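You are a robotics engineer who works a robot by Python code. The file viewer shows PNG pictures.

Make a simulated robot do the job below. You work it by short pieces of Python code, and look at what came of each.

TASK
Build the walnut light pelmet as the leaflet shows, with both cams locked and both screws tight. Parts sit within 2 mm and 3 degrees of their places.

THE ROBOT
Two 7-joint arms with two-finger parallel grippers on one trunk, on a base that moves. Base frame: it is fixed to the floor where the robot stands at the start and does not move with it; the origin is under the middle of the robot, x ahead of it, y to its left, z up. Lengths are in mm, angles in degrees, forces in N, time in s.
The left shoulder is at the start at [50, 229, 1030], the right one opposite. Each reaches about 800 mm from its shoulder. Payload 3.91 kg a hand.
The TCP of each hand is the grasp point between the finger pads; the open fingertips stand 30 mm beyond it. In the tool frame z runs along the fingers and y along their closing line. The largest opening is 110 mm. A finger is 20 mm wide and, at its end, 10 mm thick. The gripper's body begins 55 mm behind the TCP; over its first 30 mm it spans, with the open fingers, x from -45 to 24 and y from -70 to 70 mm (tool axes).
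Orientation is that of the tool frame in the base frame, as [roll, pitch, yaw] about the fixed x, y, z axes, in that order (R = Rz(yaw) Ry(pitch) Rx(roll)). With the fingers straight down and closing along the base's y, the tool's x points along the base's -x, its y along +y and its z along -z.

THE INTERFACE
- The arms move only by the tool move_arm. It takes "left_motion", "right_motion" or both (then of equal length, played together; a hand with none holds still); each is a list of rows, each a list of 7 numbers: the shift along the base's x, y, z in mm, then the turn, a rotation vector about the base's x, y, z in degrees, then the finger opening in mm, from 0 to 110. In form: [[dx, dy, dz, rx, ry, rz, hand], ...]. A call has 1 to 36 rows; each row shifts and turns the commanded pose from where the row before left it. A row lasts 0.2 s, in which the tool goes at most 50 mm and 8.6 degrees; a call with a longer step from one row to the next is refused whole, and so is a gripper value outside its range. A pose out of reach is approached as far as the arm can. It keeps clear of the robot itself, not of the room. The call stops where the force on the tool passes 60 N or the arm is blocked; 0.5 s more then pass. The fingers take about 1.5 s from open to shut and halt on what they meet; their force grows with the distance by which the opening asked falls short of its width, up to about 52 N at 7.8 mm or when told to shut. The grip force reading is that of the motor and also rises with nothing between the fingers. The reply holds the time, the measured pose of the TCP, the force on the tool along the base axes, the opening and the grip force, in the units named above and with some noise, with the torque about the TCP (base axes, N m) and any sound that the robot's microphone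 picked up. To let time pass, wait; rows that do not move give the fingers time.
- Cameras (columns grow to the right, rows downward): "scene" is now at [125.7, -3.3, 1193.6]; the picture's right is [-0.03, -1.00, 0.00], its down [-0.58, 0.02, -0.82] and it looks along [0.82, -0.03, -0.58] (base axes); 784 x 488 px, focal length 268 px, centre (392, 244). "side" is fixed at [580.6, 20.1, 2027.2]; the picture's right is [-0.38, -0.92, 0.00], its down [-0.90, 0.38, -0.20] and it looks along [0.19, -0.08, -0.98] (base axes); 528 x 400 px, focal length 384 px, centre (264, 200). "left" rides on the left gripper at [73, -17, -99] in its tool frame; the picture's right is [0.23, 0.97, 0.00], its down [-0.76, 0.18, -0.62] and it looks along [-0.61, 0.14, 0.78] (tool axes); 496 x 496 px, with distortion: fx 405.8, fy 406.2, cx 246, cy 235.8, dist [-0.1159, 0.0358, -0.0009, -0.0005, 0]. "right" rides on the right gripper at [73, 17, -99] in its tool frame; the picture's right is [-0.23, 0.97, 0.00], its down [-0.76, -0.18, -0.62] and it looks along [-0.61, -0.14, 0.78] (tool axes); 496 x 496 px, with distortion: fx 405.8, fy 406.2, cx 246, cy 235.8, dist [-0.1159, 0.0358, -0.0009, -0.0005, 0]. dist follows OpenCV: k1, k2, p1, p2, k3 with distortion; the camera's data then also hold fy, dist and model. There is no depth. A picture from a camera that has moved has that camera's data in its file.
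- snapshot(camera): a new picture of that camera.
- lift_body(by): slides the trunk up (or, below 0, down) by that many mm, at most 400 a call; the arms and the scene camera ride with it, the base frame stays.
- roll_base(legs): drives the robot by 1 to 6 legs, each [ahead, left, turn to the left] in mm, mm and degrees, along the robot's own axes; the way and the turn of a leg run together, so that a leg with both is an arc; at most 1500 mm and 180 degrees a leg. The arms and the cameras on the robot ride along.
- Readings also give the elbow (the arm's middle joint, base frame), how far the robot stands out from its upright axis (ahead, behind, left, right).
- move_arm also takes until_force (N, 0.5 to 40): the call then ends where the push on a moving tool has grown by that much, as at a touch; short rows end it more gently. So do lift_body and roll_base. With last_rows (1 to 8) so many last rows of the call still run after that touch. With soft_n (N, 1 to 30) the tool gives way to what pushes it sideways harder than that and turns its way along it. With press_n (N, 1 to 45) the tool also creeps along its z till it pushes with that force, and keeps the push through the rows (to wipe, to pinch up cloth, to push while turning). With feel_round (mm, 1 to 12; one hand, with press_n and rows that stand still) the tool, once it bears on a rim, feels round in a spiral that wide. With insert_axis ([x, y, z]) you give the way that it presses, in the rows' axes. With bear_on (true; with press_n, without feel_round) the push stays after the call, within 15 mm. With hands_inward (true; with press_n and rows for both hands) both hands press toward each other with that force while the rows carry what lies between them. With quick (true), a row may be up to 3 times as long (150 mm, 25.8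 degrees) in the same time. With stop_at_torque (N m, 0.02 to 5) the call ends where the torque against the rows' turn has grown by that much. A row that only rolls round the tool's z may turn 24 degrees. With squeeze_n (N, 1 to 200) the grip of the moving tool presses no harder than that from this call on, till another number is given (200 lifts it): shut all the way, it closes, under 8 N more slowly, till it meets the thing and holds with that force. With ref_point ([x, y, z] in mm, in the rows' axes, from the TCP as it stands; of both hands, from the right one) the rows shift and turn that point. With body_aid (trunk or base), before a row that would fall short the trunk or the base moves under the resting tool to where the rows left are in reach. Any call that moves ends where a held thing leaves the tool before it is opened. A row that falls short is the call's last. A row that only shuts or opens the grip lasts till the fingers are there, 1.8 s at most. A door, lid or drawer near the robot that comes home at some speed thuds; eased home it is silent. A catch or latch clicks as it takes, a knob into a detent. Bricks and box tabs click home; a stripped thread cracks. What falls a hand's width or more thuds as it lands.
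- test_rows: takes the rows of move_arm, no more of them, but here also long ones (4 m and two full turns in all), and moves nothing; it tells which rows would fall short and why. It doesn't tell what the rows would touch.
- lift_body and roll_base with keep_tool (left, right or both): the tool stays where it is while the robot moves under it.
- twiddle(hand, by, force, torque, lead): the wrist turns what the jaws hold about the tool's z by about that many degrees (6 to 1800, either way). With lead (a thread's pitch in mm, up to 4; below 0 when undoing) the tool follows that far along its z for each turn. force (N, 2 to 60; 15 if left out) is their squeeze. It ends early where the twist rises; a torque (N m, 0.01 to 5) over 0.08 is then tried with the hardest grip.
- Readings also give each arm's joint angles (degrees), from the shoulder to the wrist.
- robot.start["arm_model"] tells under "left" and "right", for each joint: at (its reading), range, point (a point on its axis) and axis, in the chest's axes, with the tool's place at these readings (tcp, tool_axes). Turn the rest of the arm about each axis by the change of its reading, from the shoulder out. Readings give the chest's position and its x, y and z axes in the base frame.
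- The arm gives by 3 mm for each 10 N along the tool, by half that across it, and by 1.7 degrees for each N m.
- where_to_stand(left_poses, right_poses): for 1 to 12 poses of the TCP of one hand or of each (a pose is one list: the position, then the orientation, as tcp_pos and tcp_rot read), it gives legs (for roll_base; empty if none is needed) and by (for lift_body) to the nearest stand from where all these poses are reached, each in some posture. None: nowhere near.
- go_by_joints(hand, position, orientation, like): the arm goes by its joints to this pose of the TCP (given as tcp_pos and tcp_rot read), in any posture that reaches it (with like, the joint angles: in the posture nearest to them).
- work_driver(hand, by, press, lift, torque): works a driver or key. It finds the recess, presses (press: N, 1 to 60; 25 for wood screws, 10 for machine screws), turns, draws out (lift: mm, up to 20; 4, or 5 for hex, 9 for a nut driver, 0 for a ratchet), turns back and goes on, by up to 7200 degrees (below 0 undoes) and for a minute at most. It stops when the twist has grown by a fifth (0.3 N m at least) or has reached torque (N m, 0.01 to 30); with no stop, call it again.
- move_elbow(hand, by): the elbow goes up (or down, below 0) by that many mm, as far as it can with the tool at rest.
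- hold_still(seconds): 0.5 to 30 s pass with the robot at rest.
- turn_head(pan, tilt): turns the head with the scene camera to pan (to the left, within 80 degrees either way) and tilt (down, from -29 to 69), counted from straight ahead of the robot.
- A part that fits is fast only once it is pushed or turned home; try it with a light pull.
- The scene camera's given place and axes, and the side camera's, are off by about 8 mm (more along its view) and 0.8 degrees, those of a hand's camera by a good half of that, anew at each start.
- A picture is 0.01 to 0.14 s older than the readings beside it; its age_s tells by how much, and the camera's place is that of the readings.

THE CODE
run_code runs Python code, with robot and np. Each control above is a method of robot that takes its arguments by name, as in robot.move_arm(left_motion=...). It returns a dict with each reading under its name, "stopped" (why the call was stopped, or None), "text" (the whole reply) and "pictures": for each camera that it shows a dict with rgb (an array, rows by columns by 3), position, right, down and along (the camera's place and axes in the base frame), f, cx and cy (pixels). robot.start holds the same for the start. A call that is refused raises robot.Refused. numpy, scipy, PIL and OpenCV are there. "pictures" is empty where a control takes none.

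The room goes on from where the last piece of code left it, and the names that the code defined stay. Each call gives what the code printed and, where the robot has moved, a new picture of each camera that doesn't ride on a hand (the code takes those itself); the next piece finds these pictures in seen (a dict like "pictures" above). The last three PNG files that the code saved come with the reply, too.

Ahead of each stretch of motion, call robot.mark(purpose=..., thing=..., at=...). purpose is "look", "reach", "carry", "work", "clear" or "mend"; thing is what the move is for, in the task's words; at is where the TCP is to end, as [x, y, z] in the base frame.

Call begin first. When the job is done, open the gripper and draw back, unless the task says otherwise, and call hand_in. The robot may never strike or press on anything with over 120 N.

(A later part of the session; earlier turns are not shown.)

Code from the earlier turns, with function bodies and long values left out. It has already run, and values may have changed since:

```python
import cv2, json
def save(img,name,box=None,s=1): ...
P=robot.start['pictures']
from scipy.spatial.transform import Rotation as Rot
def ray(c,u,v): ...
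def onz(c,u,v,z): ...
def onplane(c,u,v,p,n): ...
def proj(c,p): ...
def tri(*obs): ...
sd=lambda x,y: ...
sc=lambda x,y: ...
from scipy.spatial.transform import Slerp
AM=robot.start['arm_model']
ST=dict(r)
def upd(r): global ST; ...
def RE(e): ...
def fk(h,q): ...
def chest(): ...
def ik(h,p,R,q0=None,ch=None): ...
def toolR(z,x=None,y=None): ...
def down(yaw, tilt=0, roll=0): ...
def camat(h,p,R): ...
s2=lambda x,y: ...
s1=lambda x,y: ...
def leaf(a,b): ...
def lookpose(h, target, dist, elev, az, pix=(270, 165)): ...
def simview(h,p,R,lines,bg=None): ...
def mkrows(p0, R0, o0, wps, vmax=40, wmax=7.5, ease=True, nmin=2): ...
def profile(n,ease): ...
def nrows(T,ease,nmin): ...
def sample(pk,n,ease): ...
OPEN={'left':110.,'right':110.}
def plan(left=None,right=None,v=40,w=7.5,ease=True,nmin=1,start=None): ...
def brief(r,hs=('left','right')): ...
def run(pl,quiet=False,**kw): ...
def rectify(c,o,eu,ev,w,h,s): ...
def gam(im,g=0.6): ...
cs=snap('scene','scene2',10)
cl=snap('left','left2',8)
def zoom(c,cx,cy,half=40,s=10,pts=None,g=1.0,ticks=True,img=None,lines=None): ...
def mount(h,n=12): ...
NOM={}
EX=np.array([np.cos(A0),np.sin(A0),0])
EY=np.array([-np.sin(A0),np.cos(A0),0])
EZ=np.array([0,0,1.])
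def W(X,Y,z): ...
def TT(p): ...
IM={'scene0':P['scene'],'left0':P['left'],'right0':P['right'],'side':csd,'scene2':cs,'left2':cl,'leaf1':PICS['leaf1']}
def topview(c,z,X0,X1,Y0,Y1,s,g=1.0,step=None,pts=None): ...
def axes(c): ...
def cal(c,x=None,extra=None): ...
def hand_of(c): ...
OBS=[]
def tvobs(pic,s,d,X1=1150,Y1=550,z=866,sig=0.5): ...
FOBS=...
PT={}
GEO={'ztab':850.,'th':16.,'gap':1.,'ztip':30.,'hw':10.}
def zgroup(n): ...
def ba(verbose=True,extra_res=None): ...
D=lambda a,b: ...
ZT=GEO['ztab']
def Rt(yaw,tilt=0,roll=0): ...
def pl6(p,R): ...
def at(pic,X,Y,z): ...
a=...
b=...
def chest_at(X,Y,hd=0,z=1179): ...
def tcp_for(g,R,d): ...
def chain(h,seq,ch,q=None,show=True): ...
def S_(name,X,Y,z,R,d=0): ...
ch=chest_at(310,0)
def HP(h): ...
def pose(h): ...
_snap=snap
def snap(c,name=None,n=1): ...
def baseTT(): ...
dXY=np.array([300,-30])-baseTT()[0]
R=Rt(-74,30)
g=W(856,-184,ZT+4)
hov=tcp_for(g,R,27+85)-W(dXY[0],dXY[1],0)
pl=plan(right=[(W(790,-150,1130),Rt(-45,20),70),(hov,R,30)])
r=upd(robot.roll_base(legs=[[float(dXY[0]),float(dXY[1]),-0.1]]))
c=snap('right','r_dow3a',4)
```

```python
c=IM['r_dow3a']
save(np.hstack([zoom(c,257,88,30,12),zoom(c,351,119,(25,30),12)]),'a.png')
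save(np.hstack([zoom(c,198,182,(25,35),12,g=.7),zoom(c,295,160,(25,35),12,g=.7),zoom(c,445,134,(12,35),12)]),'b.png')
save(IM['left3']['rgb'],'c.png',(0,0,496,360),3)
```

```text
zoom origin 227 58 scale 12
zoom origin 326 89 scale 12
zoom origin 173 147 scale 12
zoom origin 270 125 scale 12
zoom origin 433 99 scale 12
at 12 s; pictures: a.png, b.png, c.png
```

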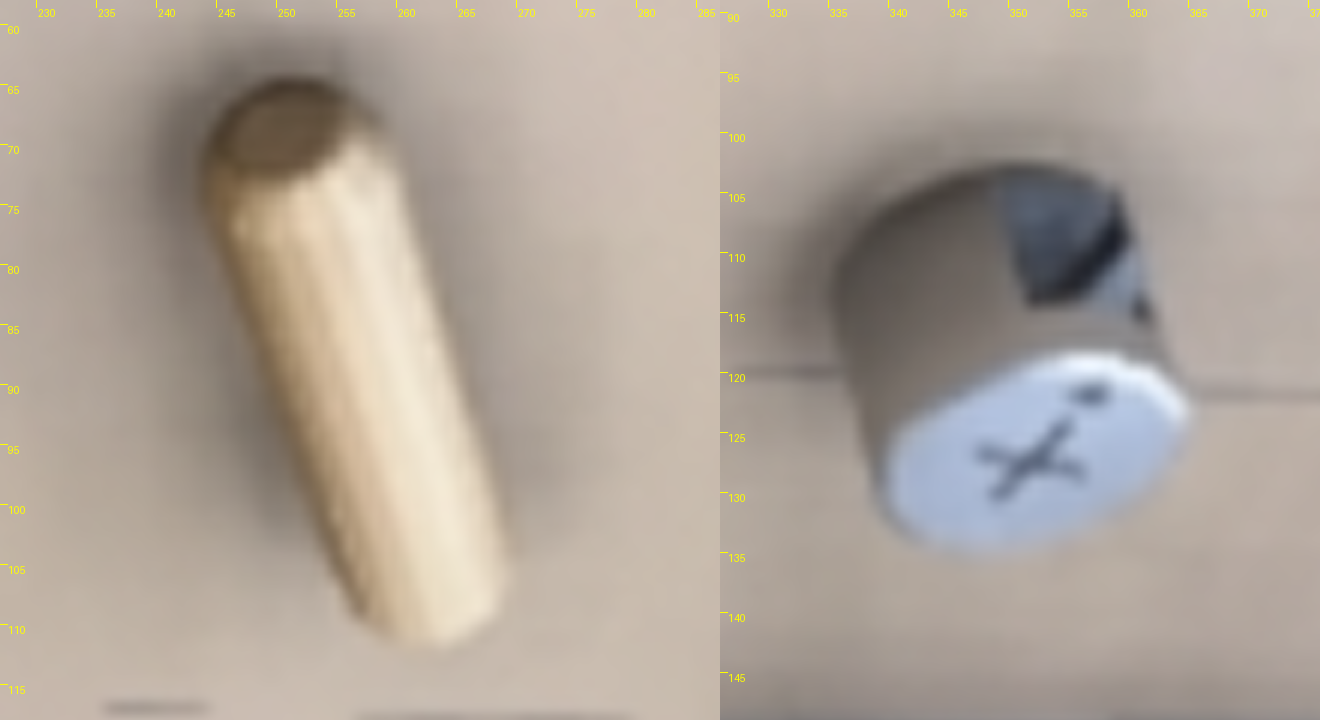

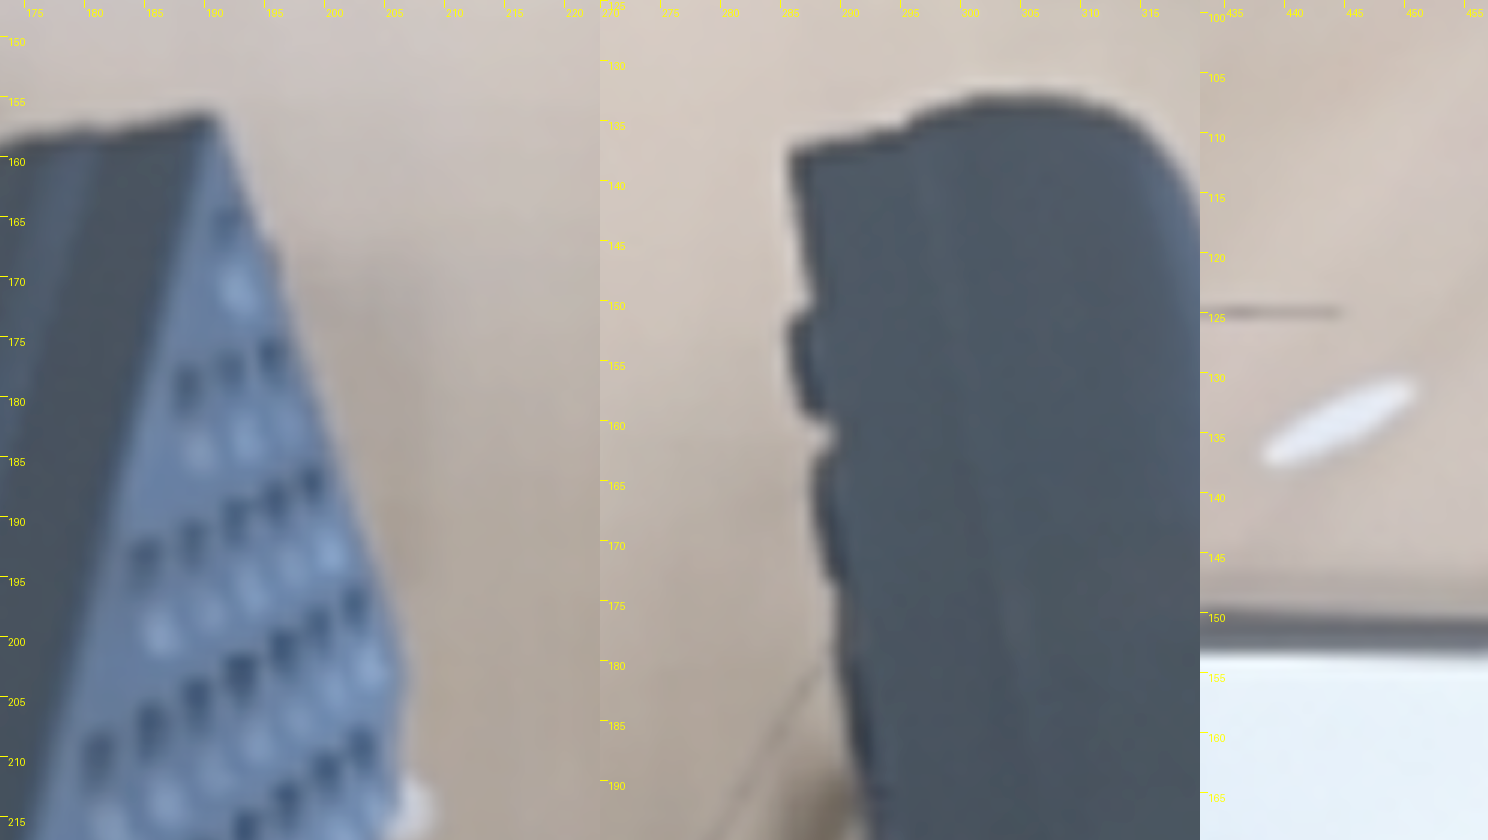

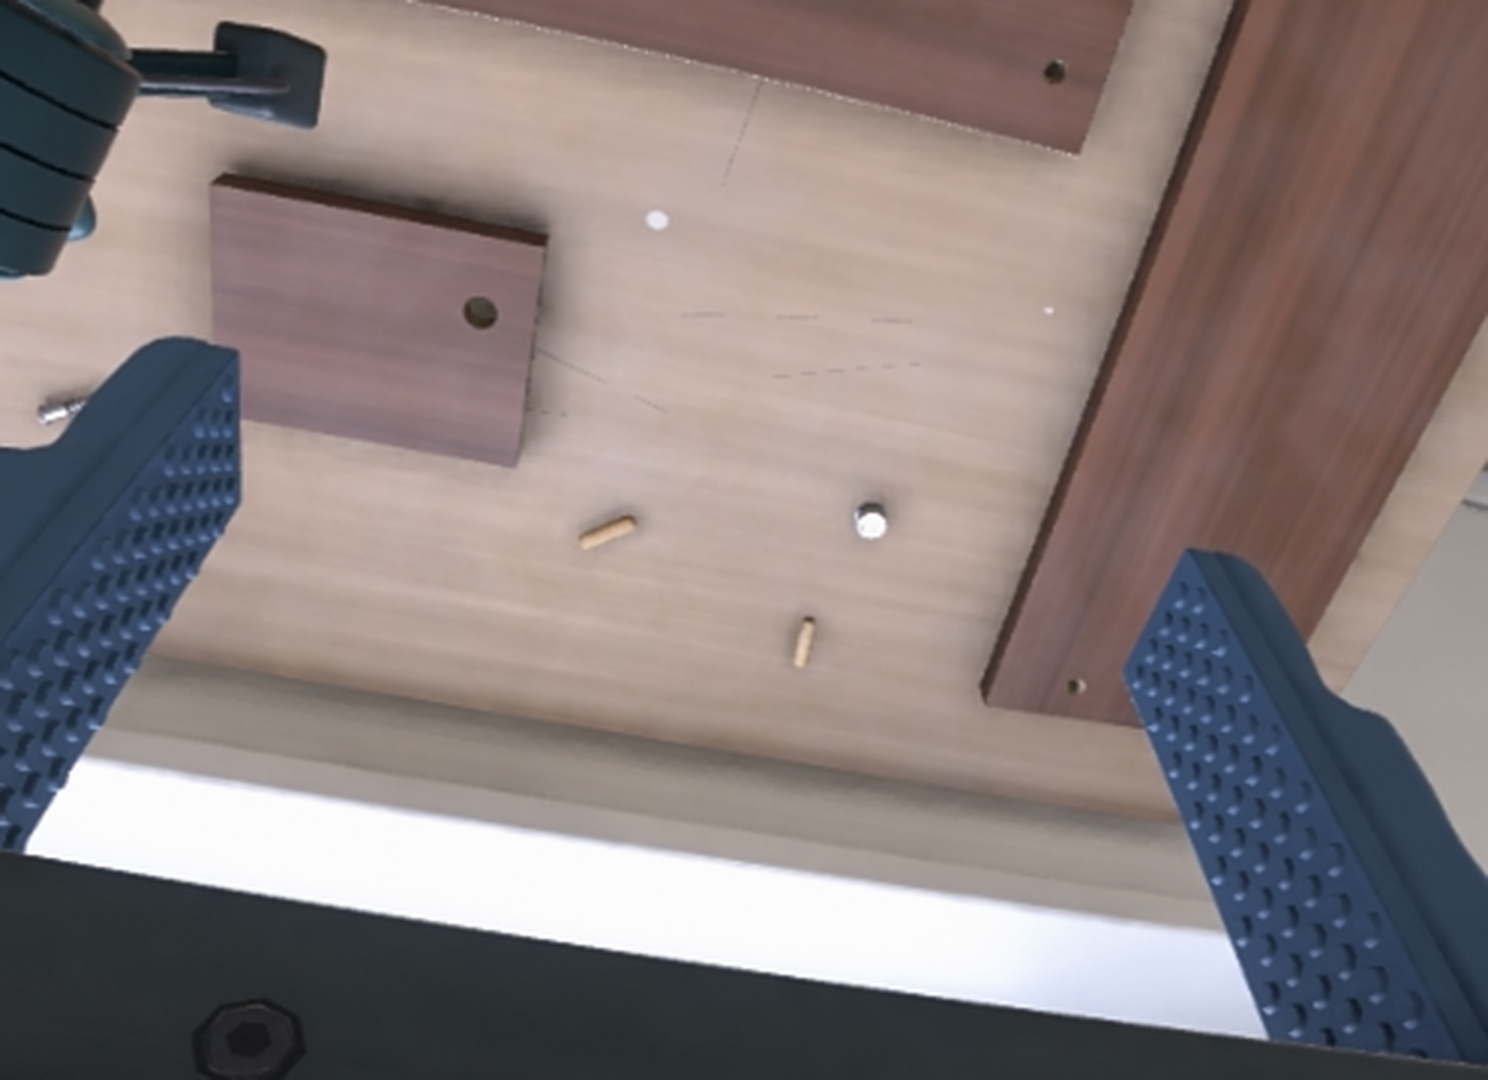

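```python
FOBS+=[('right',30,(1,1),285.7,137.3),('right',30,(1,-1),191.0,156.2),('right',30,(-1,-1),207.0,202.5)]
OBS.append(('r_dow3a','sp4',444.6,134.3,.5))
for k,(a,b) in dict(aFR=(210,184),aFL=(543,246),aBL=(516,467),aH=(480,313),sp1=(657,220),sp2=(1049,310),fBL=(1079,155),dowL=(1055,72),th2=(1076,687),tBR=(987,704)).items(): OBS.append(('left3',k,(a+.5)/3-.5,(b+.5)/3-.5,.5))
OBS[:]=[o for o in OBS if not (o[0]=='scene0' and o[1]=='tFR')]
ba()
ZT=GEO['ztab']
c=cal(IM['r_dow3a'])
e1=onz(c,250.6,69.0,ZT+4);print('near end',TT(e1))
def circle(cen,ax,r,n=24):
    ax=np.array(ax,float)/np.linalg.norm(ax);a=np.cross(ax,[0.3,0.2,1] if abs(ax[2])<.9 else [1,0,0]);a/=np.linalg.norm(a);b=np.cross(ax,a)
    t=np.linspace(0,2*np.pi,n+1);return np.array(cen)+r*(np.outer(np.cos(t),a)+np.outer(np.sin(t),b))
def hull(c,pts):
    uv=proj(c,pts).astype(np.float32);h=cv2.convexHull(uv)[:,0];return np.r_[h,h[:1]]
def dowel_pts(e,ax,L=30,r=4): return np.vstack([circle(e,ax,r-1),circle(e+ax*1.2,ax,r),circle(e+ax*(L-1.2),ax,r),circle(e+ax*L,ax,r-1)])
e2=onz(c,262.6,107.5,ZT+4);print('far end',TT(e2),np.linalg.norm(e2-e1));ax=(e2-e1)/np.linalg.norm(e2-e1);print('heading',np.degrees(np.arctan2(ax@EY,ax@EX)))
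save(zoom(c,257,88,30,12,lines=[hull(c,dowel_pts(e1,ax)),proj(c,circle(e1,ax,3))]),'a.png')
ct=onz(c,352,127.3,ZT+12);mk=onz(c,356.8,121.8,ZT+12);print('cam2',TT(ct),'mark',TT(mk-ct),np.degrees(np.arctan2((mk-ct)@EY,(mk-ct)@EX)))
save(zoom(c,351,119,30,12,lines=[proj(c,circle(ct,EZ,7.5)),proj(c,circle(ct-12*EZ,EZ,7.5))]),'b.png')
```

```text
leaf1 rms 0.04 worst sp4 [-0. -0.] extra [0.0, -0.0, -0.0, -0.01, -0.02, -0.0]
left0 rms 0.25 worst fBL [-0.6 -0. ] extra [0.01, -0.03, 0.01, -0.17, -0.09, 0.01]
left2 rms 0.18 worst aFL [-0.3  0.3] extra [-0.07, 0.02, -0.0, 0.12, 0.31, 0.03]
left3 rms 0.18 worst tBR [-0.5  0.1] extra [0.04, 0.01, 0.02, 0.08, -0.24, -0.01]
r_dow3a rms 0.05 worst sp4 [0.1 0. ] extra [-0.0, 0.0, 0.0, 0.03, 0.02, -0.01]
right0 rms 0.15 worst bFR [-0.3  0.1] extra [-0.0, -0.0, -0.0, -0.01, 0.01, -0.02]
scene0 rms 0.37 worst tFL [-1.  -0.1] extra [-0.01, -0.01, 0.0, -0.01, 0.04, -0.09]
scene2 rms 0.20 worst bFR [-0.6 -0. ] extra [0.01, 0.01, -0.0, 0.01, -0.04, 0.08]
side rms 0.22 worst tBR [-0.8  0.1] extra [0.0, 0.0, -0.0, -0.0, 0.0, -0.0]
left fingers [ 0.3  0.1 -0.2 -0.9  0.   0.1 -0.2  0.5]
right fingers [-0.1  0.3 -0.  -0.6 -0.1 -0.1  0.3 -0.1 -0.   0.   0.  -0.3 -0.1  0.9]
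left [-0.02, 0.16, 0.23, 1.84, 0.01, 4.14] +- [0.15, 0.14, 0.07, 0.43, 0.55, 0.67]
right [-0.25, 0.04, -0.99, 1.01, -0.61, 9.06] +- [0.15, 0.18, 0.09, 0.49, 0.55, 0.7]
scene [-0.58, 0.02, 0.37, 0.74, 2.14, -13.7] +- [0.12, 0.14, 0.09, 1.82, 1.64, 1.16]
side [0.26, 0.03, -0.45, -0.12, 0.15, -1.33] +- [0.25, 0.23, 0.13, 4.86, 5.12, 2.45]
{'ztab': np.float64(838.66), 'th': np.float64(17.42), 'gap': np.float64(0.96), 'ztip': np.float64(29.84), 'hw': np.float64(9.79)} [1.06, 0.82, 0.14, 0.67, 0.08]
near end [ 854.1 -170.6  842.7]
far end [ 863.2 -198.9  842.7] 29.728528788653293
heading -72.17134026729128
zoom origin 227 58 scale 12
cam2 [ 914.9 -207.6  850.7] mark [1.2 5.  0. ] 76.53568628347583
zoom origin 321 89 scale 12
at 12 s; pictures: a.png, b.png
```

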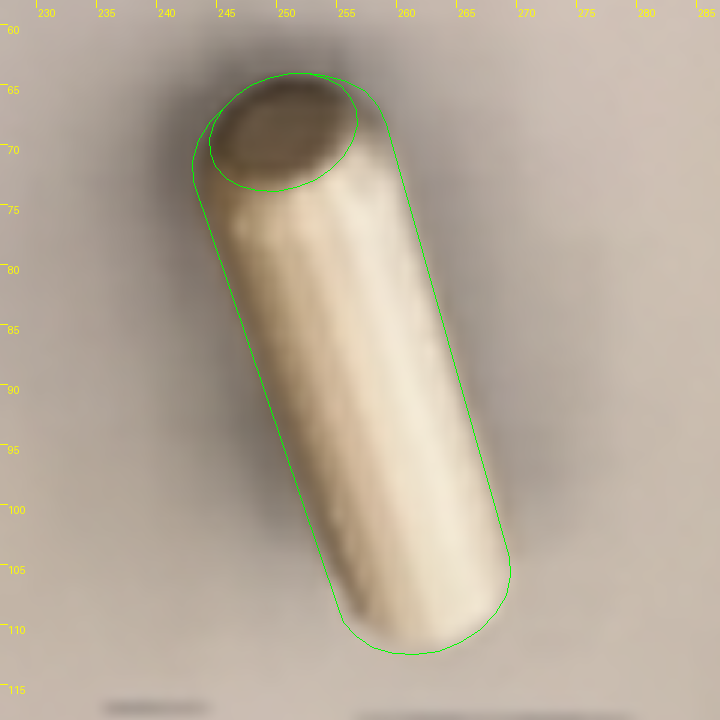

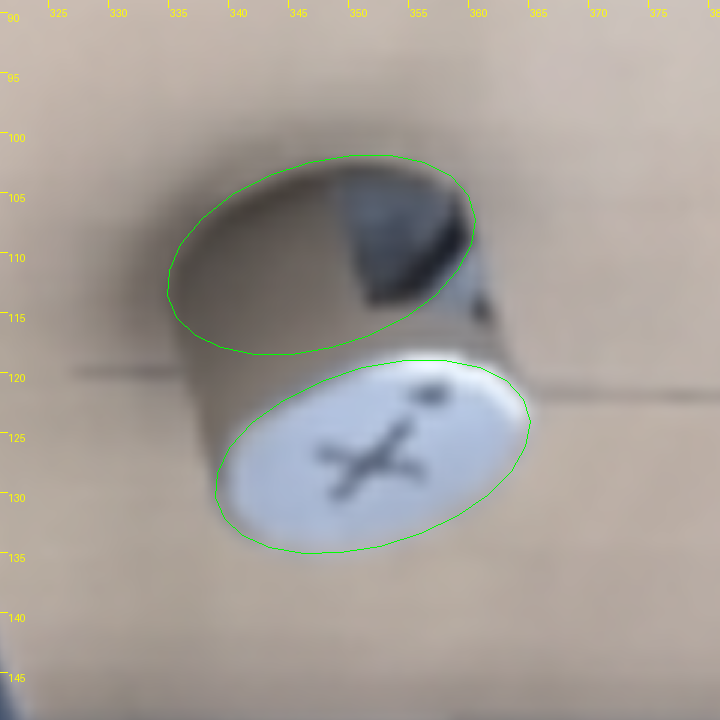

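```python
def hdg(v): return float(np.degrees(np.arctan2(v@EY,v@EX)))
def dirv(a): return W(np.cos(np.radians(a)),np.sin(np.radians(a)),0)
def pin_grasp(e_rear,ax,tilt=30,ahead=4.5,clear=0.7):
    R=Rt(hdg(ax),tilt);c1=np.array(e_rear)+ax*ahead;c1[2]=ZT+clear
    return c1-R.apply([10 if tilt>=0 else -10,0,30]),R
def go(left=None,right=None,v=40,w=7.5,ease=True,nmin=1,test=True,quiet=False,**kw):
    pl=plan(left,right,v,w,ease,nmin)
    if test:
        n=len(next(iter(pl.values())))
        tt=robot.test_rows(**{k:x[:36] for k,x in pl.items()})['text']
        if 'short' in tt: print('NOT MOVED:',tt);return None
    return run(pl,quiet,**kw)
def err(h,p,R):
    a,b=pose(h);print(h,'err T',np.round(TT(a-p),2).tolist(),'rot',np.round((b*R.inv()).as_rotvec(degrees=True),2).tolist())
gp,gR=pin_grasp(e1,ax);p1=gp-gR.apply([0,0,22])
robot.mark(purpose="reach",thing="dowel",at=gp.tolist())
go(right=[(p1,gR,20)],v=25);err('right',p1,gR)
c=cal(snap('right','r_dow3b',4))
save(zoom(c,250,150,(70,60),8,lines=[hull(c,dowel_pts(e1,ax)),proj(c,circle(e1,ax,3))]),'a.png');save(c['rgb'],'b.png',None,2)
```

```text
t=13.2 stopped=None
 right: p=[825.9, -253.6, 891.4] r=[-179.9, 30.4, 101.4] F=[0.3, 0.0, 0.1] T=[-0.02, 0.02, 0.01] open=20.2 grip=0.1 q=[90.0, 8.7, -115.2, 68.9, -103.1, 87.6, -44.6]
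 >> right joints allow a turn about the tool's z of: [220.0, -120.0]
right err T [0.05, 0.12, 2.13] rot [-0.34, 0.07, 0.13]
zoom origin 180 90 scale 8
at 13 s; pictures: scene, side, a.png, b.png
```

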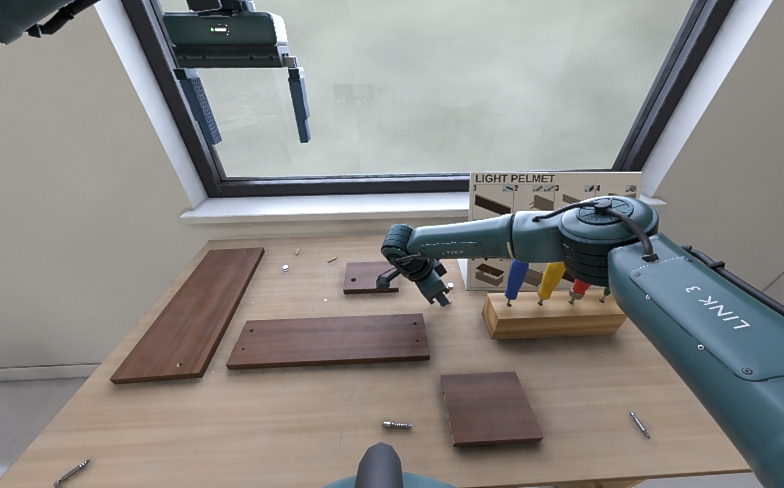

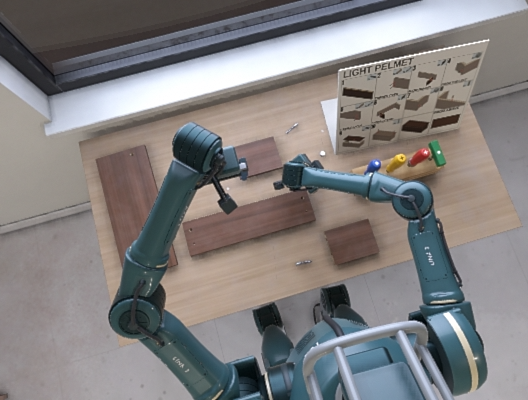

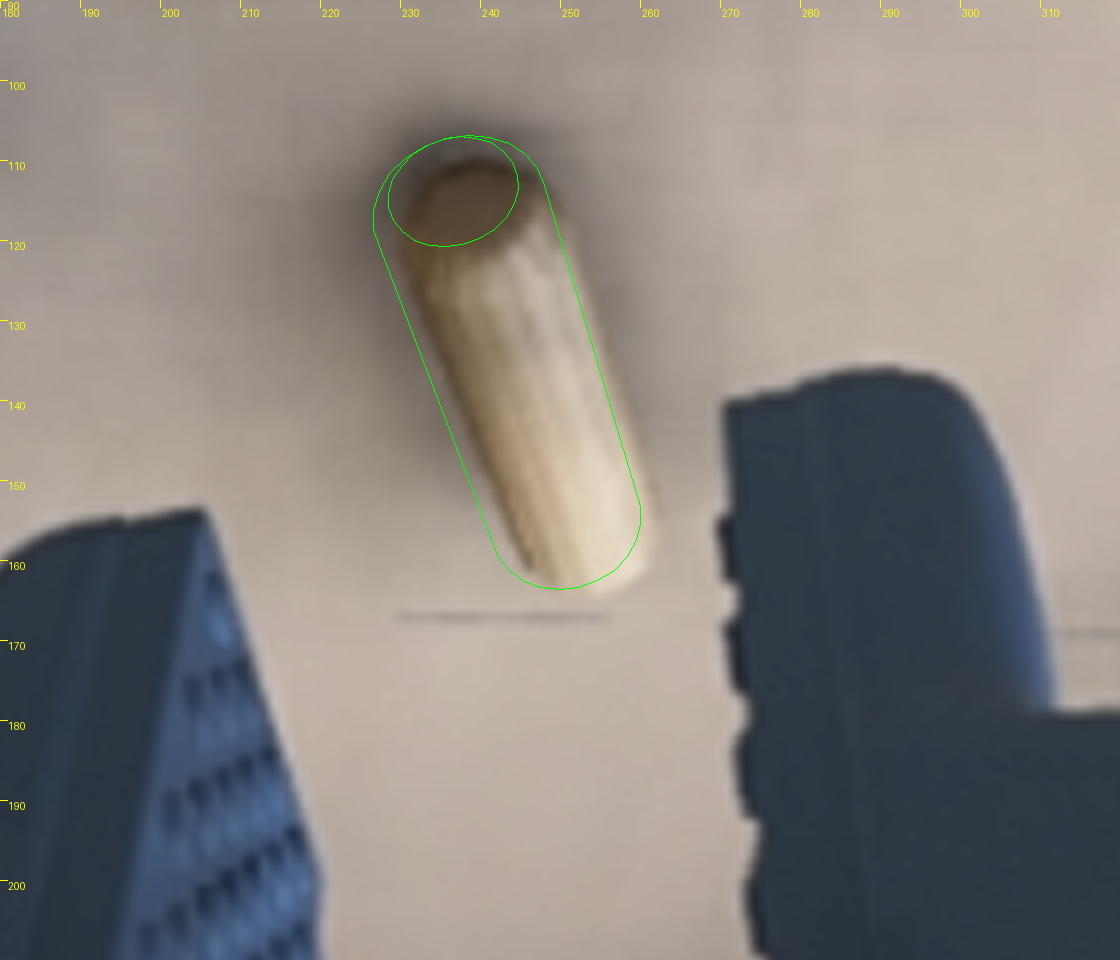

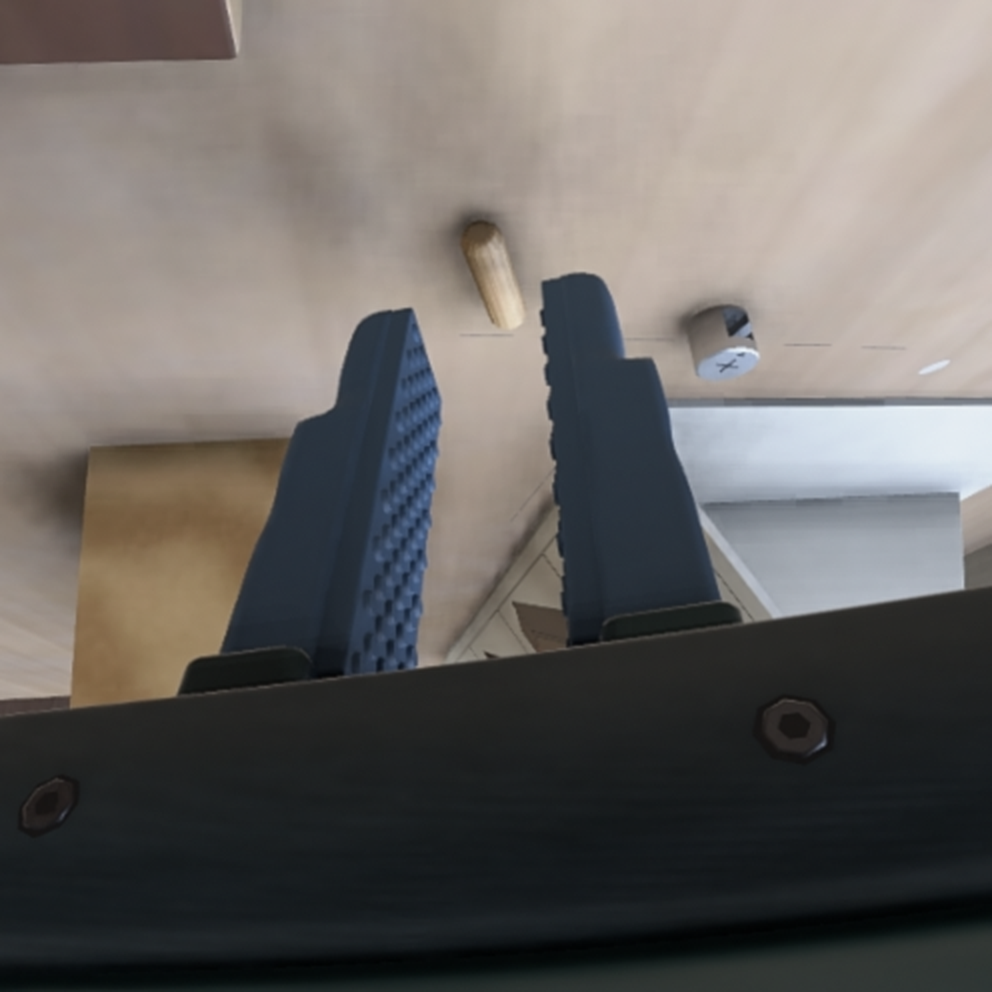

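```python
print('target',p1,'reading',ST['right_tcp_pos'])
print('pic',hand_of(IM['r_dow3b'])[0])
for i in range(4):
    c=snap('right');print(hand_of(c)[0],np.round(hand_of(c)[1].as_euler('xyz',degrees=True),2).tolist(),c['age_s'],np.abs(c['rgb'].astype(int)-IM['r_dow3b']['rgb']).mean())
c=cal(snap('right','r_dow3b',4))
save(np.hstack([zoom(c,246,138,(25,35),12),zoom(c,362,172,(25,35),12),zoom(c,467,183,(12,35),12)]),'a.png')
save(zoom(c,112,22,20,12),'b.png')
```

```text
target [ 826.8 -253.7  889.4] reading [825.9, -253.6, 891.4]
pic [ 826.9 -253.5  891.5]
[ 826.9 -253.5  891.5] [-179.85, 30.32, 101.53] 0.034 3.6695702718522374
[ 826.9 -253.5  891.5] [-179.85, 30.32, 101.53] 0.034 4.431969194415539
[ 826.9 -253.5  891.5] [-179.85, 30.32, 101.53] 0.034 6.047097207769684
[ 826.9 -253.5  891.5] [-179.85, 30.32, 101.53] 0.034 4.365674048300382
zoom origin 221 103 scale 12
zoom origin 337 137 scale 12
zoom origin 455 148 scale 12
zoom origin 92 2 scale 12
at 13 s; pictures: a.png, b.png
```

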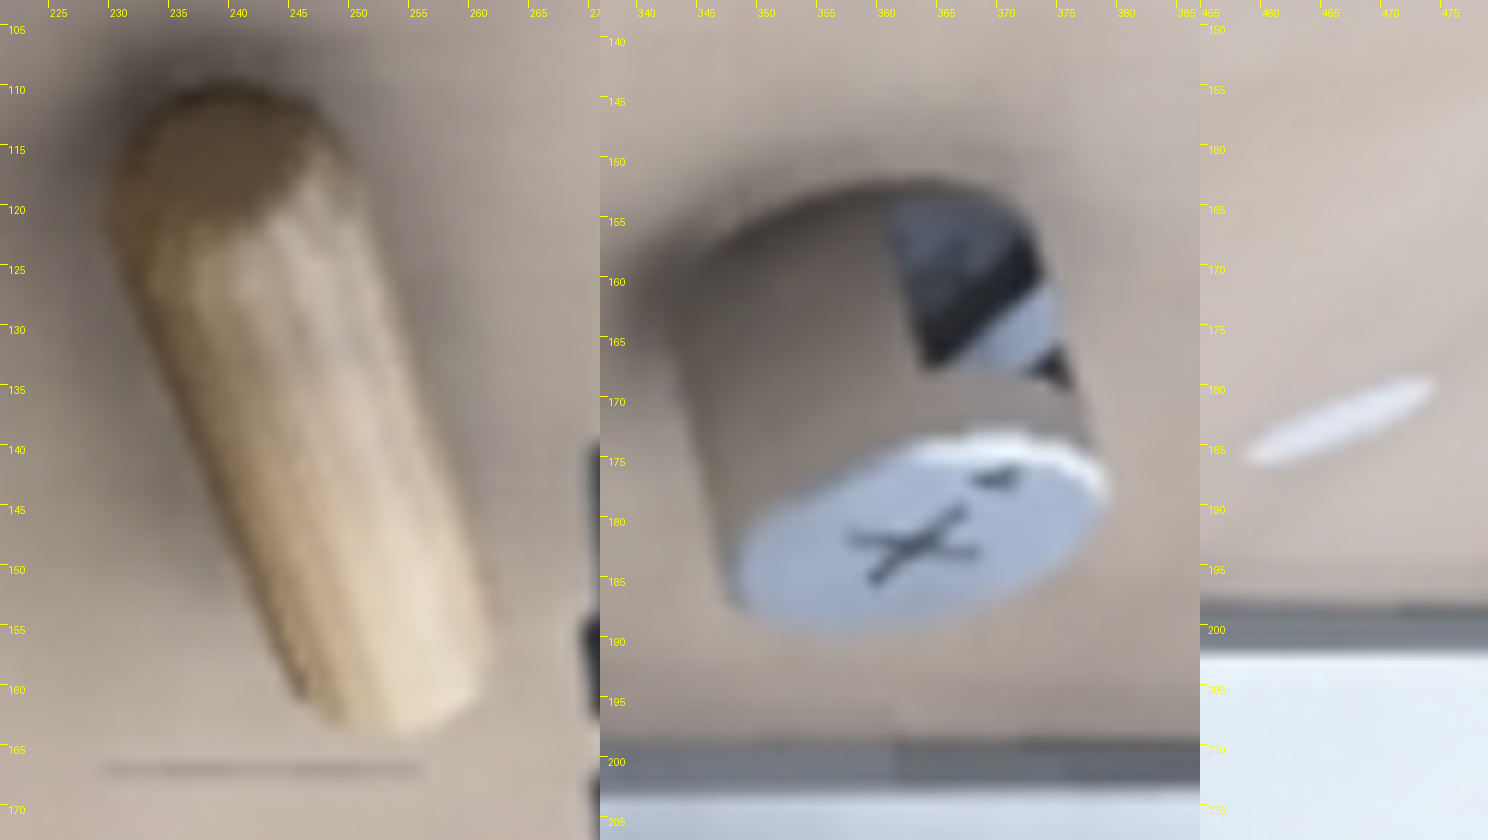

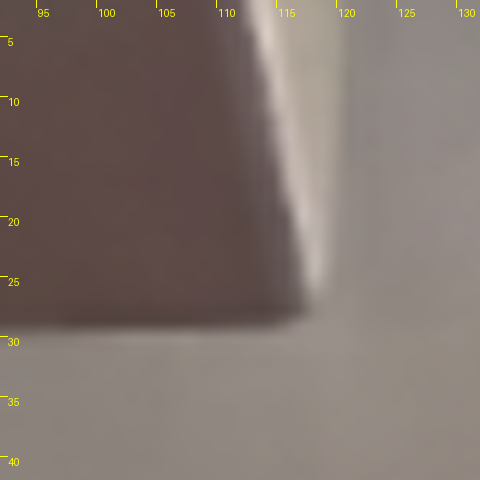

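```python
OBS+=[('r_dow3b','sp4',466.8,183.0,.5),('r_dow3b','fBR',118.3,29.2,1.0),('r_dow3a','free_cam2',352.0,127.3,.4),('r_dow3b','free_cam2',363.3,182.4,.4),('r_dow3a','free_d3',250.6,69.0,.5),('r_dow3b','free_d3',238.9,116.3,.5)]
FOBS+=[('right',20.1,(1,1),270.2,140.2),('right',20.1,(1,-1),205.8,153.3),('right',20.1,(-1,-1),220.4,199.5)]
ba();ZT=GEO['ztab'];print(TT(PT['free_cam2']),TT(PT['free_d3']),TT(PT['fBR']))
c=cal(IM['r_dow3b']);e1=onz(c,238.9,116.3,ZT+4);e2=onz(c,253.6,158,ZT+4);print(TT(e1),TT(e2),hdg(e2-e1))
```

```text
leaf1 rms 0.05 worst sp4 [-0.  -0.1] extra [0.0, -0.0, -0.0, -0.01, -0.03, -0.01]
left0 rms 0.25 worst fBL [-0.6 -0.1] extra [0.01, -0.04, 0.01, -0.23, -0.04, 0.01]
left2 rms 0.18 worst aFL [-0.3  0.3] extra [-0.06, 0.03, -0.0, 0.13, 0.31, 0.01]
left3 rms 0.18 worst tBR [-0.5  0.1] extra [0.04, 0.01, 0.02, 0.09, -0.24, -0.03]
r_dow3a rms 0.18 worst sp4 [0.4 0.1] extra [-0.0, 0.02, 0.01, 0.29, 0.07, -0.09]
r_dow3b rms 0.13 worst sp4 [-0.3 -0.1] extra [0.01, -0.02, -0.0, -0.27, -0.12, 0.05]
right0 rms 0.16 worst bFR [-0.3  0.2] extra [-0.0, -0.01, -0.0, -0.04, 0.02, -0.03]
scene0 rms 0.36 worst tFL [-0.9 -0.1] extra [-0.01, -0.01, 0.0, -0.01, 0.04, -0.08]
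scene2 rms 0.20 worst bFR [-0.7  0. ] extra [0.01, 0.01, -0.0, 0.01, -0.03, 0.07]
side rms 0.22 worst tBR [-0.8  0.1] extra [0.0, 0.0, -0.0, -0.0, 0.0, -0.0]
left fingers [ 0.3  0.1 -0.1 -1.1  0.   0.2 -0.1  0.3]
right fingers [-0.1  0.3 -0.1 -0.9 -0.1 -0.   0.3 -0.3 -0.2  0.1  0.2 -0.3  0.   0.6  0.3  0.  -0.3 -0.3 -0.1  1.2]
left [-0.11, 0.09, 0.22, 2.04, -0.09, 4.11] +- [0.13, 0.13, 0.07, 0.38, 0.55, 0.61]
right [-0.39, 0.08, -0.94, 0.87, -0.8, 9.01] +- [0.14, 0.16, 0.09, 0.42, 0.54, 0.64]
scene [-0.55, 0.05, 0.37, 0.64, 1.52, -13.33] +- [0.12, 0.13, 0.09, 1.8, 1.58, 1.14]
side [0.31, 0.04, -0.44, -0.13, 0.34, -1.39] +- [0.25, 0.23, 0.13, 4.85, 5.11, 2.41]
{'ztab': np.float64(839.48), 'th': np.float64(17.33), 'gap': np.float64(0.87), 'ztip': np.float64(29.61), 'hw': np.float64(9.73)} [0.91, 0.7, 0.1, 0.69, 0.07]
[ 914.  -204.9  853.3] [ 854.  -167.5  846.3] [ 820.2 -121.8  856.8]
[ 855.  -171.3  843.5] [ 864.2 -199.2  843.5] -71.6401508224679
at 13 s; pictures: none, as the robot has not moved
```

```python
ZT=841.;e1=onz(c,238.9,116.3,ZT+4);ax=dirv(-71.8)
gp,gR=pin_grasp(e1,ax)
def steps(h,vec,n,op=None,rot=(0,0,0)):
    op=OPEN[h] if op is None else op
    return [[float(x) for x in np.r_[np.array(vec)/n,np.array(rot)/n,op]] for i in range(n)]
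pl=plan(right=[(gp+[0,0,4],gR,18)],v=6)
pl['right_motion']+=steps('right',[0,0,-8],10,18)
r=run(pl,until_force=3);err('right',gp,gR)
p,R=pose('right');print('corner',TT(p+R.apply([10,0,30])))
c=cal(snap('right','r_dow3c',4))
save(zoom(c,240,160,(70,60),8,lines=[hull(c,dowel_pts(e1,ax)),proj(c,circle(e1,ax,3))],g=.8),'a.png')
```

```text
t=16.4 stopped=stopped in row 13 (right hand): the force on the tool changed by as much as was asked; the commanded pose now lies on the row's line, as far along as the tool got
 right: p=[830.3, -262.9, 870.7] r=[-179.9, 29.9, 101.4] F=[-0.3, -0.5, 1.3] T=[0.0, 0.0, 0.0] open=18.3 grip=0.1 q=[87.8, 9.0, -116.0, 66.6, -104.2, 85.0, -45.7]
 >> right joints allow a turn about the tool's z of: [240.0, -120.0] | stopped in row 13 (right hand): the force on the tool changed by as much as was asked; the commanded pose now lies on the row's line, as far along as the tool got
right err T [0.71, 1.49, -2.47] rot [0.18, 0.03, -0.17]
corner [ 856.7 -172.   839.2]
zoom origin 170 100 scale 8
at 16 s; pictures: scene, side, a.png
```

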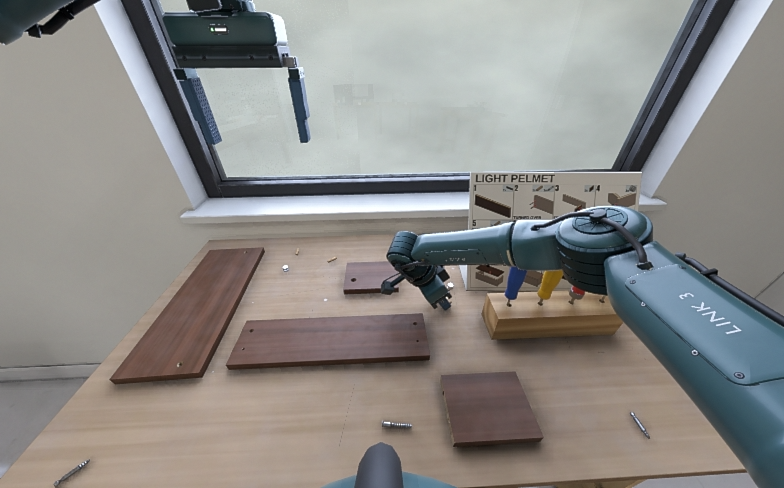

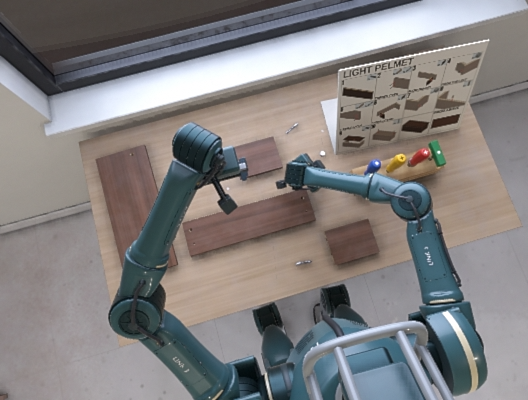

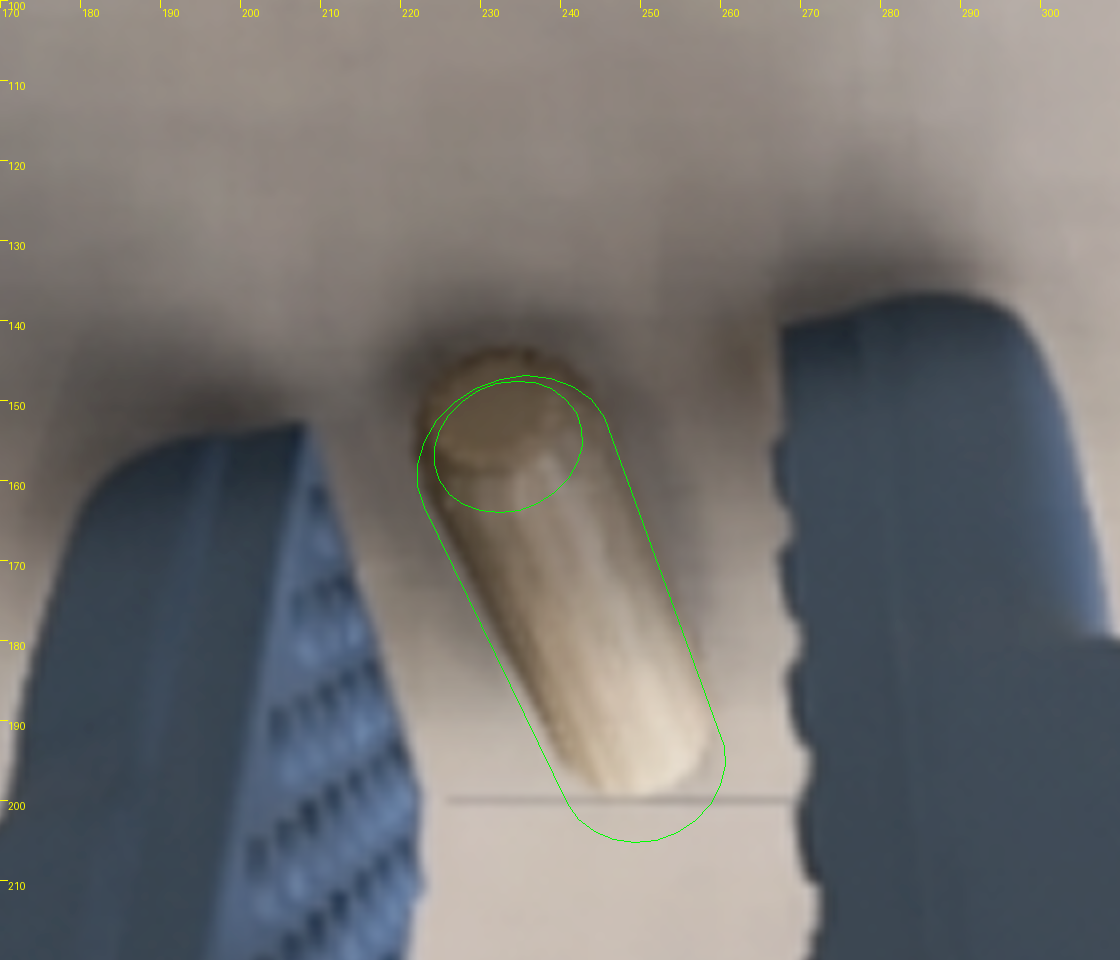

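```python
ZT=839.3
p,R=pose('right');c1=p+R.apply([10,0,30])
for zt in (839.2,840):
    e1=onz(c,231.3,151.3,zt+4);e2=onz(c,249.3,191.5,zt+4);print(TT(e1),TT(e2),hdg(e2-e1),'corner ahead of rear end',(c1-e1)@ax,'side',R.inv().apply(e1-p),R.inv().apply(e2-p))
print(p,ST['right_tcp_pos'],np.round(R.as_euler('xyz',degrees=True),2).tolist(),ST['chest position'])
```

```text
[ 854.1 -169.5  843.2] [ 863.4 -196.7  843.2] -71.07698183263291 corner ahead of rear end 3.237299686380667 side [10.8 -1.7 24.9] [-14.1  -1.2  39.2]
[ 853.9 -168.3  844. ] [ 863.1 -195.2  844. ] -71.07698183263308 corner ahead of rear end 4.421042506788621 side [11.5 -1.5 23.6] [-13.2  -1.   37.8]
[ 830.4 -261.8  870.2] [830.3, -262.9, 870.7] [179.99, 29.82, 101.52] [293.3, -67.9, 1178.1]
at 16 s; pictures: none, as the robot has not moved
```

```python
d=R.apply([0,-1.3,0])+ax*0.8+EZ*0.8
r=run({'right_motion':steps('right',d,1,14)+steps('right',[0,0,0],1,0)+steps('right',[0,0,0],2,0)},squeeze_n=40)
c=cal(snap('right','r_dow3d',4))
save(zoom(c,240,170,(60,50),9,g=.8),'a.png')
```

```text
t=17.7 stopped=None
 right: p=[828.7, -264.4, 871.1] r=[179.8, 29.9, 101.8] F=[-0.7, -0.1, -0.3] T=[0.03, 0.04, -0.01] open=6.5 grip=42.1 q=[88.0, 9.5, -116.1, 67.8, -104.5, 84.9, -45.5]
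 >> right joints allow a turn about the tool's z of: [240.0, -120.0]
zoom origin 180 120 scale 9
at 18 s; pictures: scene, side, a.png
```

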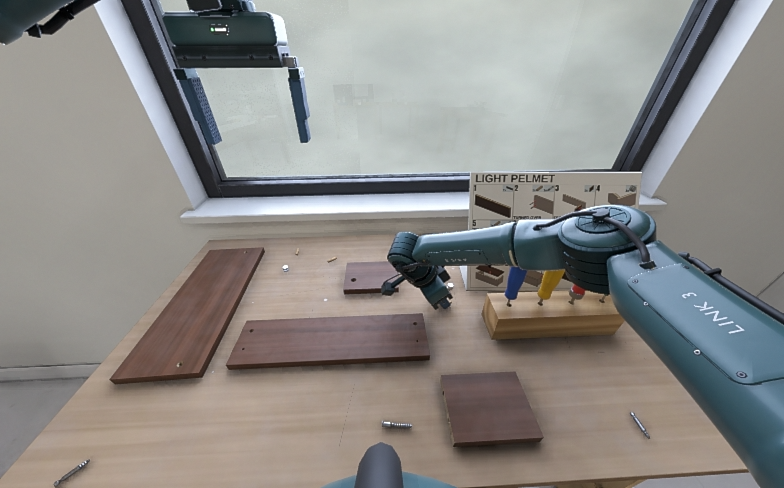

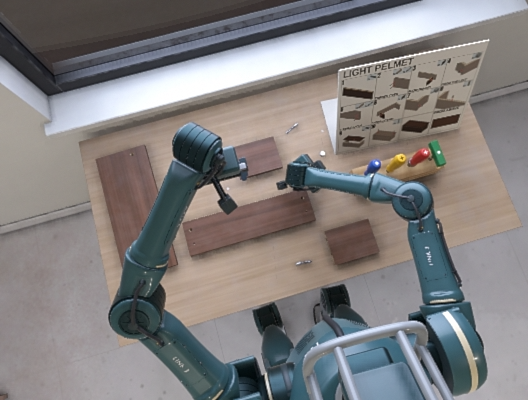

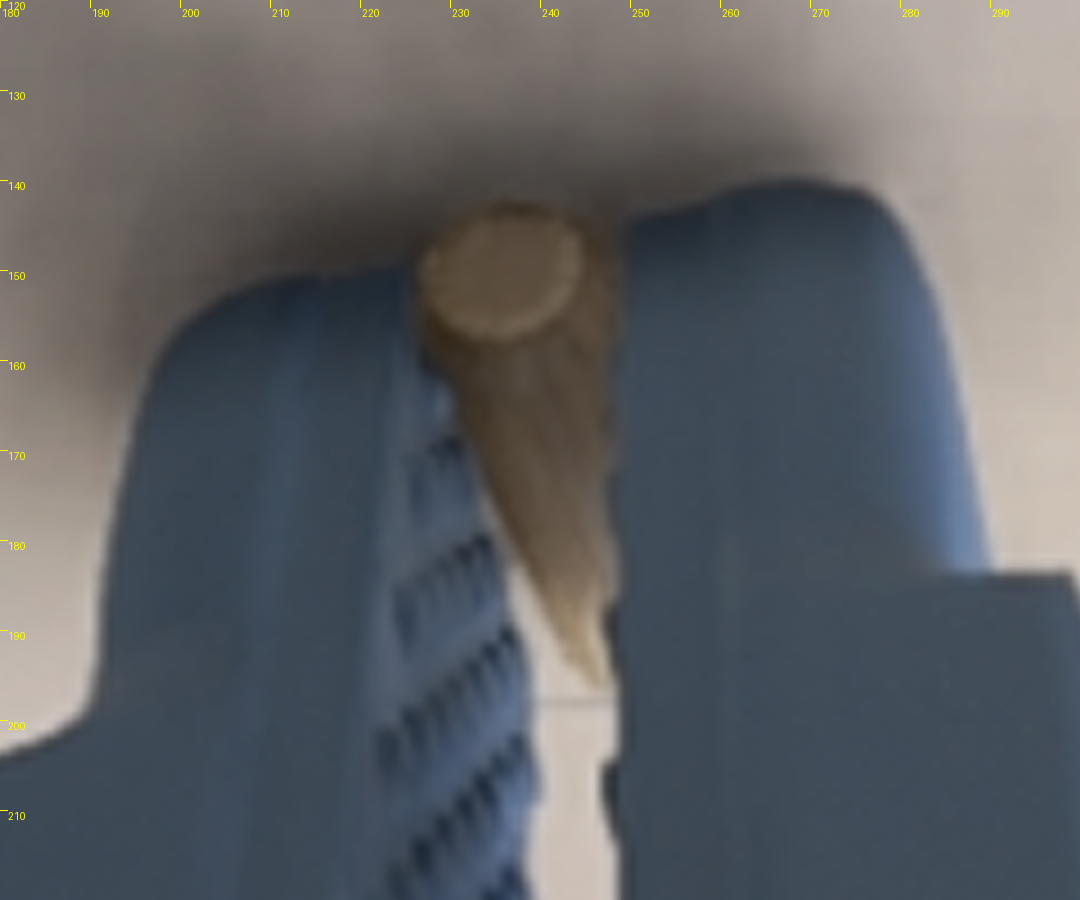

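```python
cc=cal(IM['scene2']);cd=cal(IM['side']);c0=cal(IM['scene0'])
def sdc(x,y): return (cd,)+sd(x,y)[1:]
def s2c(x,y): return (cc,)+s2(x,y)[1:]
def s1c(x,y): return (cd,)+s1(x,y)[1:]
TOOLS={}
for k,a,b in (('blue',(376.5,162.8),(521.3,224.8)),('yel',(401.6,157.3),(554,225.2)),('red',(425.2,151.7),(585,225.2)),('green',(438.3,151.8),(601.5,245.4))):
    TOOLS[k],e=tri((cd,*a),(cc,*b));print(k,TT(TOOLS[k]),e)
c3=cal(IM['scene3'])
print('leaf BL',TT(tri(s1c(88,998),s2c(192,735))[0]),'TL',tri(s1c(108,320),(c3,470,171))[1],TT(tri(s1c(108,320),(c3,470,171))[0]),'TR',TT(tri(s1c(1314,78),(c3,641,171.5))[0]),'BR',TT(onz(*s1c(1075,790),ZT)))
print('rack',TT(onz(*s2c(333,963),ZT)),TT(onz(*s2c(973,945),ZT)),TT(onz(*s2c(277,848),ZT)),[TT(onz(*s2c(*q),909)) for q in ((368,848),(1047,824),(305,730))])
```

```text
blue [ 796.1 -294.4 1035.3] [0.6, 0.6]
yel [ 792.7 -365.8 1034.4] [0.4, 0.4]
red [ 790.4 -433.9 1033.9] [0.2, 0.2]
green [ 793.  -500.7  974.8] [0.6, 0.6]
leaf BL [ 902.5 -248.4  842.4] TL [0.2, 0.2] [1053.6 -255.9 1103.6] TR [1030.6 -678.2 1102.5] BR [ 878.8 -672.3  839.3]
rack [ 756.8 -265.4  839.3] [ 755.4 -537.5  839.3] [ 825.7 -264.1  839.3] [array([ 752.8, -262.2,  909. ]), array([ 754.8, -534.7,  909. ]), array([ 825. , -261.8,  909. ])]
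at 18 s; pictures: none, as the robot has not moved
```

```python
def d_box(q,lo,hi): 
    d=np.maximum(np.array(lo)-q,q-np.array(hi));return np.linalg.norm(np.maximum(d,0),axis=-1)+np.minimum(d.max(-1),0)
def d_seg(q,a,b):
    a=np.array(a,float);v=np.array(b,float)-a;t=np.clip((q-a)@v/(v@v),0,1);return np.linalg.norm(q-a-t[:,None]*v,axis=-1)
def d_leaf(q):
    n=np.array([-0.865,0.045,0.5]);d=np.stack([(q-np.array([902,-248,840]))@n,q[:,1]+247,-680-q[:,1],q[:,2]-1106],-1)
    return np.linalg.norm(np.maximum(d,0),axis=-1)+np.minimum(d.max(-1),0)
OBST={'table':lambda q:d_box(q,[510,-745,770],[1168,545,839.3]),'rack':lambda q:d_box(q,[753,-538,839],[826,-261,910]),'leaf':d_leaf,
      'green':lambda q:d_box(q,[745,-514,900],[841,-488,976])}
for k in ('blue','yel','red'): OBST[k]=(lambda a:(lambda q:d_seg(q,[a[0],a[1],920],[a[0],a[1],1022])-17))(TT(TOOLS[k]))
def handpts(h,op=30):
    sg=-1 if h=='left' else 1;pts=[]
    for x in (-45,-10,24):
        for y in (-70,-35,0,35,70):
            for z in (-55,-85,-110): pts.append((x,y*(1 if z>-100 else .85),z,0))
    for z in (-135,-160,-190): pts.append((0,0,z,52))
    pts+= [(81,19*sg,-109,33),(50,10*sg,-135,12)]
    for s in (1,-1):
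        for x in (-10,10):
            pts+=[(x,s*(op/2),30,0),(x,s*(op/2+10),29,0),(x,s*(op/2+16),5,0),(x,s*(op/2+24),-45,0)]
    return np.array(pts,float)
def bodypts(h,p,R,q=None,ch=None,op=30,fingers=True):
    hp=handpts(h,op);hp=hp if fingers else hp[:-16]
    X=[np.c_[R.apply(hp[:,:3])+p,hp[:,3]]]
    if q is not None:
        cp,cR=ch or chest();j=fk(h,q)[2]@cR.T+cp
        for a,b,r0,r1 in ((j[3],j[5],62,45),(j[1],j[3],65,65)):
            X.append(np.array([np.r_[a+(b-a)*s,r0+(r1-r0)*s] for s in np.linspace(0,1,7)]))
    X=np.vstack(X);X[:,:3]=TT(X[:,:3]);return X
def clear(h,p,R,q=None,ch=None,op=30,skip=(),fingers=True):
    X=bodypts(h,p,R,q,ch,op,fingers);return {k:float((f(X[:,:3])-X[:,3]).min()) for k,f in OBST.items() if k not in skip}
def mutual(A,B): return float((np.linalg.norm(A[:,None,:3]-B[None,:,:3],axis=-1)-A[:,None,3]-B[None,:,3]).min())
def check(pl,lim=35,skip=()):
    cur={h:list(pose(h))+[np.array(ST[h+'_joint angles']),OPEN[h]] for h in ('left','right')};best={}
    n=len(next(iter(pl.values())))
    for i in range(n):
        for h in cur:
            if h+'_motion' in pl:
                row=pl[h+'_motion'][i];s=cur[h];s[0]=s[0]+row[:3];s[1]=Rot.from_rotvec(row[3:6],degrees=True)*s[1];s[2],e=ik(h,s[0],s[1],s[2]);s[3]=row[6]
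                for k,v in clear(h,s[0],s[1],s[2],op=s[3],skip=skip).items():
                    if v<best.get((h,k),(1e9,))[0]: best[(h,k)]=(round(v),i+1)
        m=mutual(*[bodypts(h,cur[h][0],cur[h][1],cur[h][2],op=cur[h][3]) for h in cur])
        if m<best.get('arms',(1e9,))[0]: best['arms']=(round(m),i+1)
    print(n,'rows; near:',{k:v for k,v in best.items() if v[0]<lim},'end q',{h:np.round(cur[h][2]).astype(int).tolist() for h in cur if h+'_motion' in pl})
def inhand(h,c,u,v,y=0):
    return onplane(cal(NOM[h]),u,v,[0,y,0],[0,1,0])
p,R=pose('right');print('rear end in hand (by y=0)',inhand('right',None,235.5,150.2))
e1=onz(c,235.5,150.2,ZT+4);rear=R.inv().apply(e1-p);print('rear (by table)',rear)
PIN_AX=np.array([-np.cos(np.radians(30)),0,np.sin(np.radians(30))]);rear[1]=0;tipH=rear+30*PIN_AX;print(tipH)
hole=PT['dowR'].copy();print(TT(hole))
Ri=Rt(-150,-60);pin=hole-Ri.apply(tipH)
ph=pin+EZ*22-dirv(30)*22
pl=plan(right=[(p+[0,0,45],R),((p+ph)/2+[0,0,55],Rt(-110,-10)),(ph,Ri)]);check(pl);print(robot.test_rows(**pl)['text'])
print(proj(cal(dict(camat('right',ph,Ri),kind='right')),[hole,PT['boltR']]))
```

```text
rear end in hand (by y=0) [11.9  0.  23. ]
rear (by table) [10.5 -0.4 25.8]
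[-15.5   0.   40.8]
[ 792.4 -100.3  856.8]
19 rows; near: {('right', 'table'): (13, 1)} end q {'right': [2, 20, -24, 126, -164, 58, 6]}
every row is in reach
[[259.  176.3]
 [219.  264.3]]
at 18 s; pictures: scene, side
```

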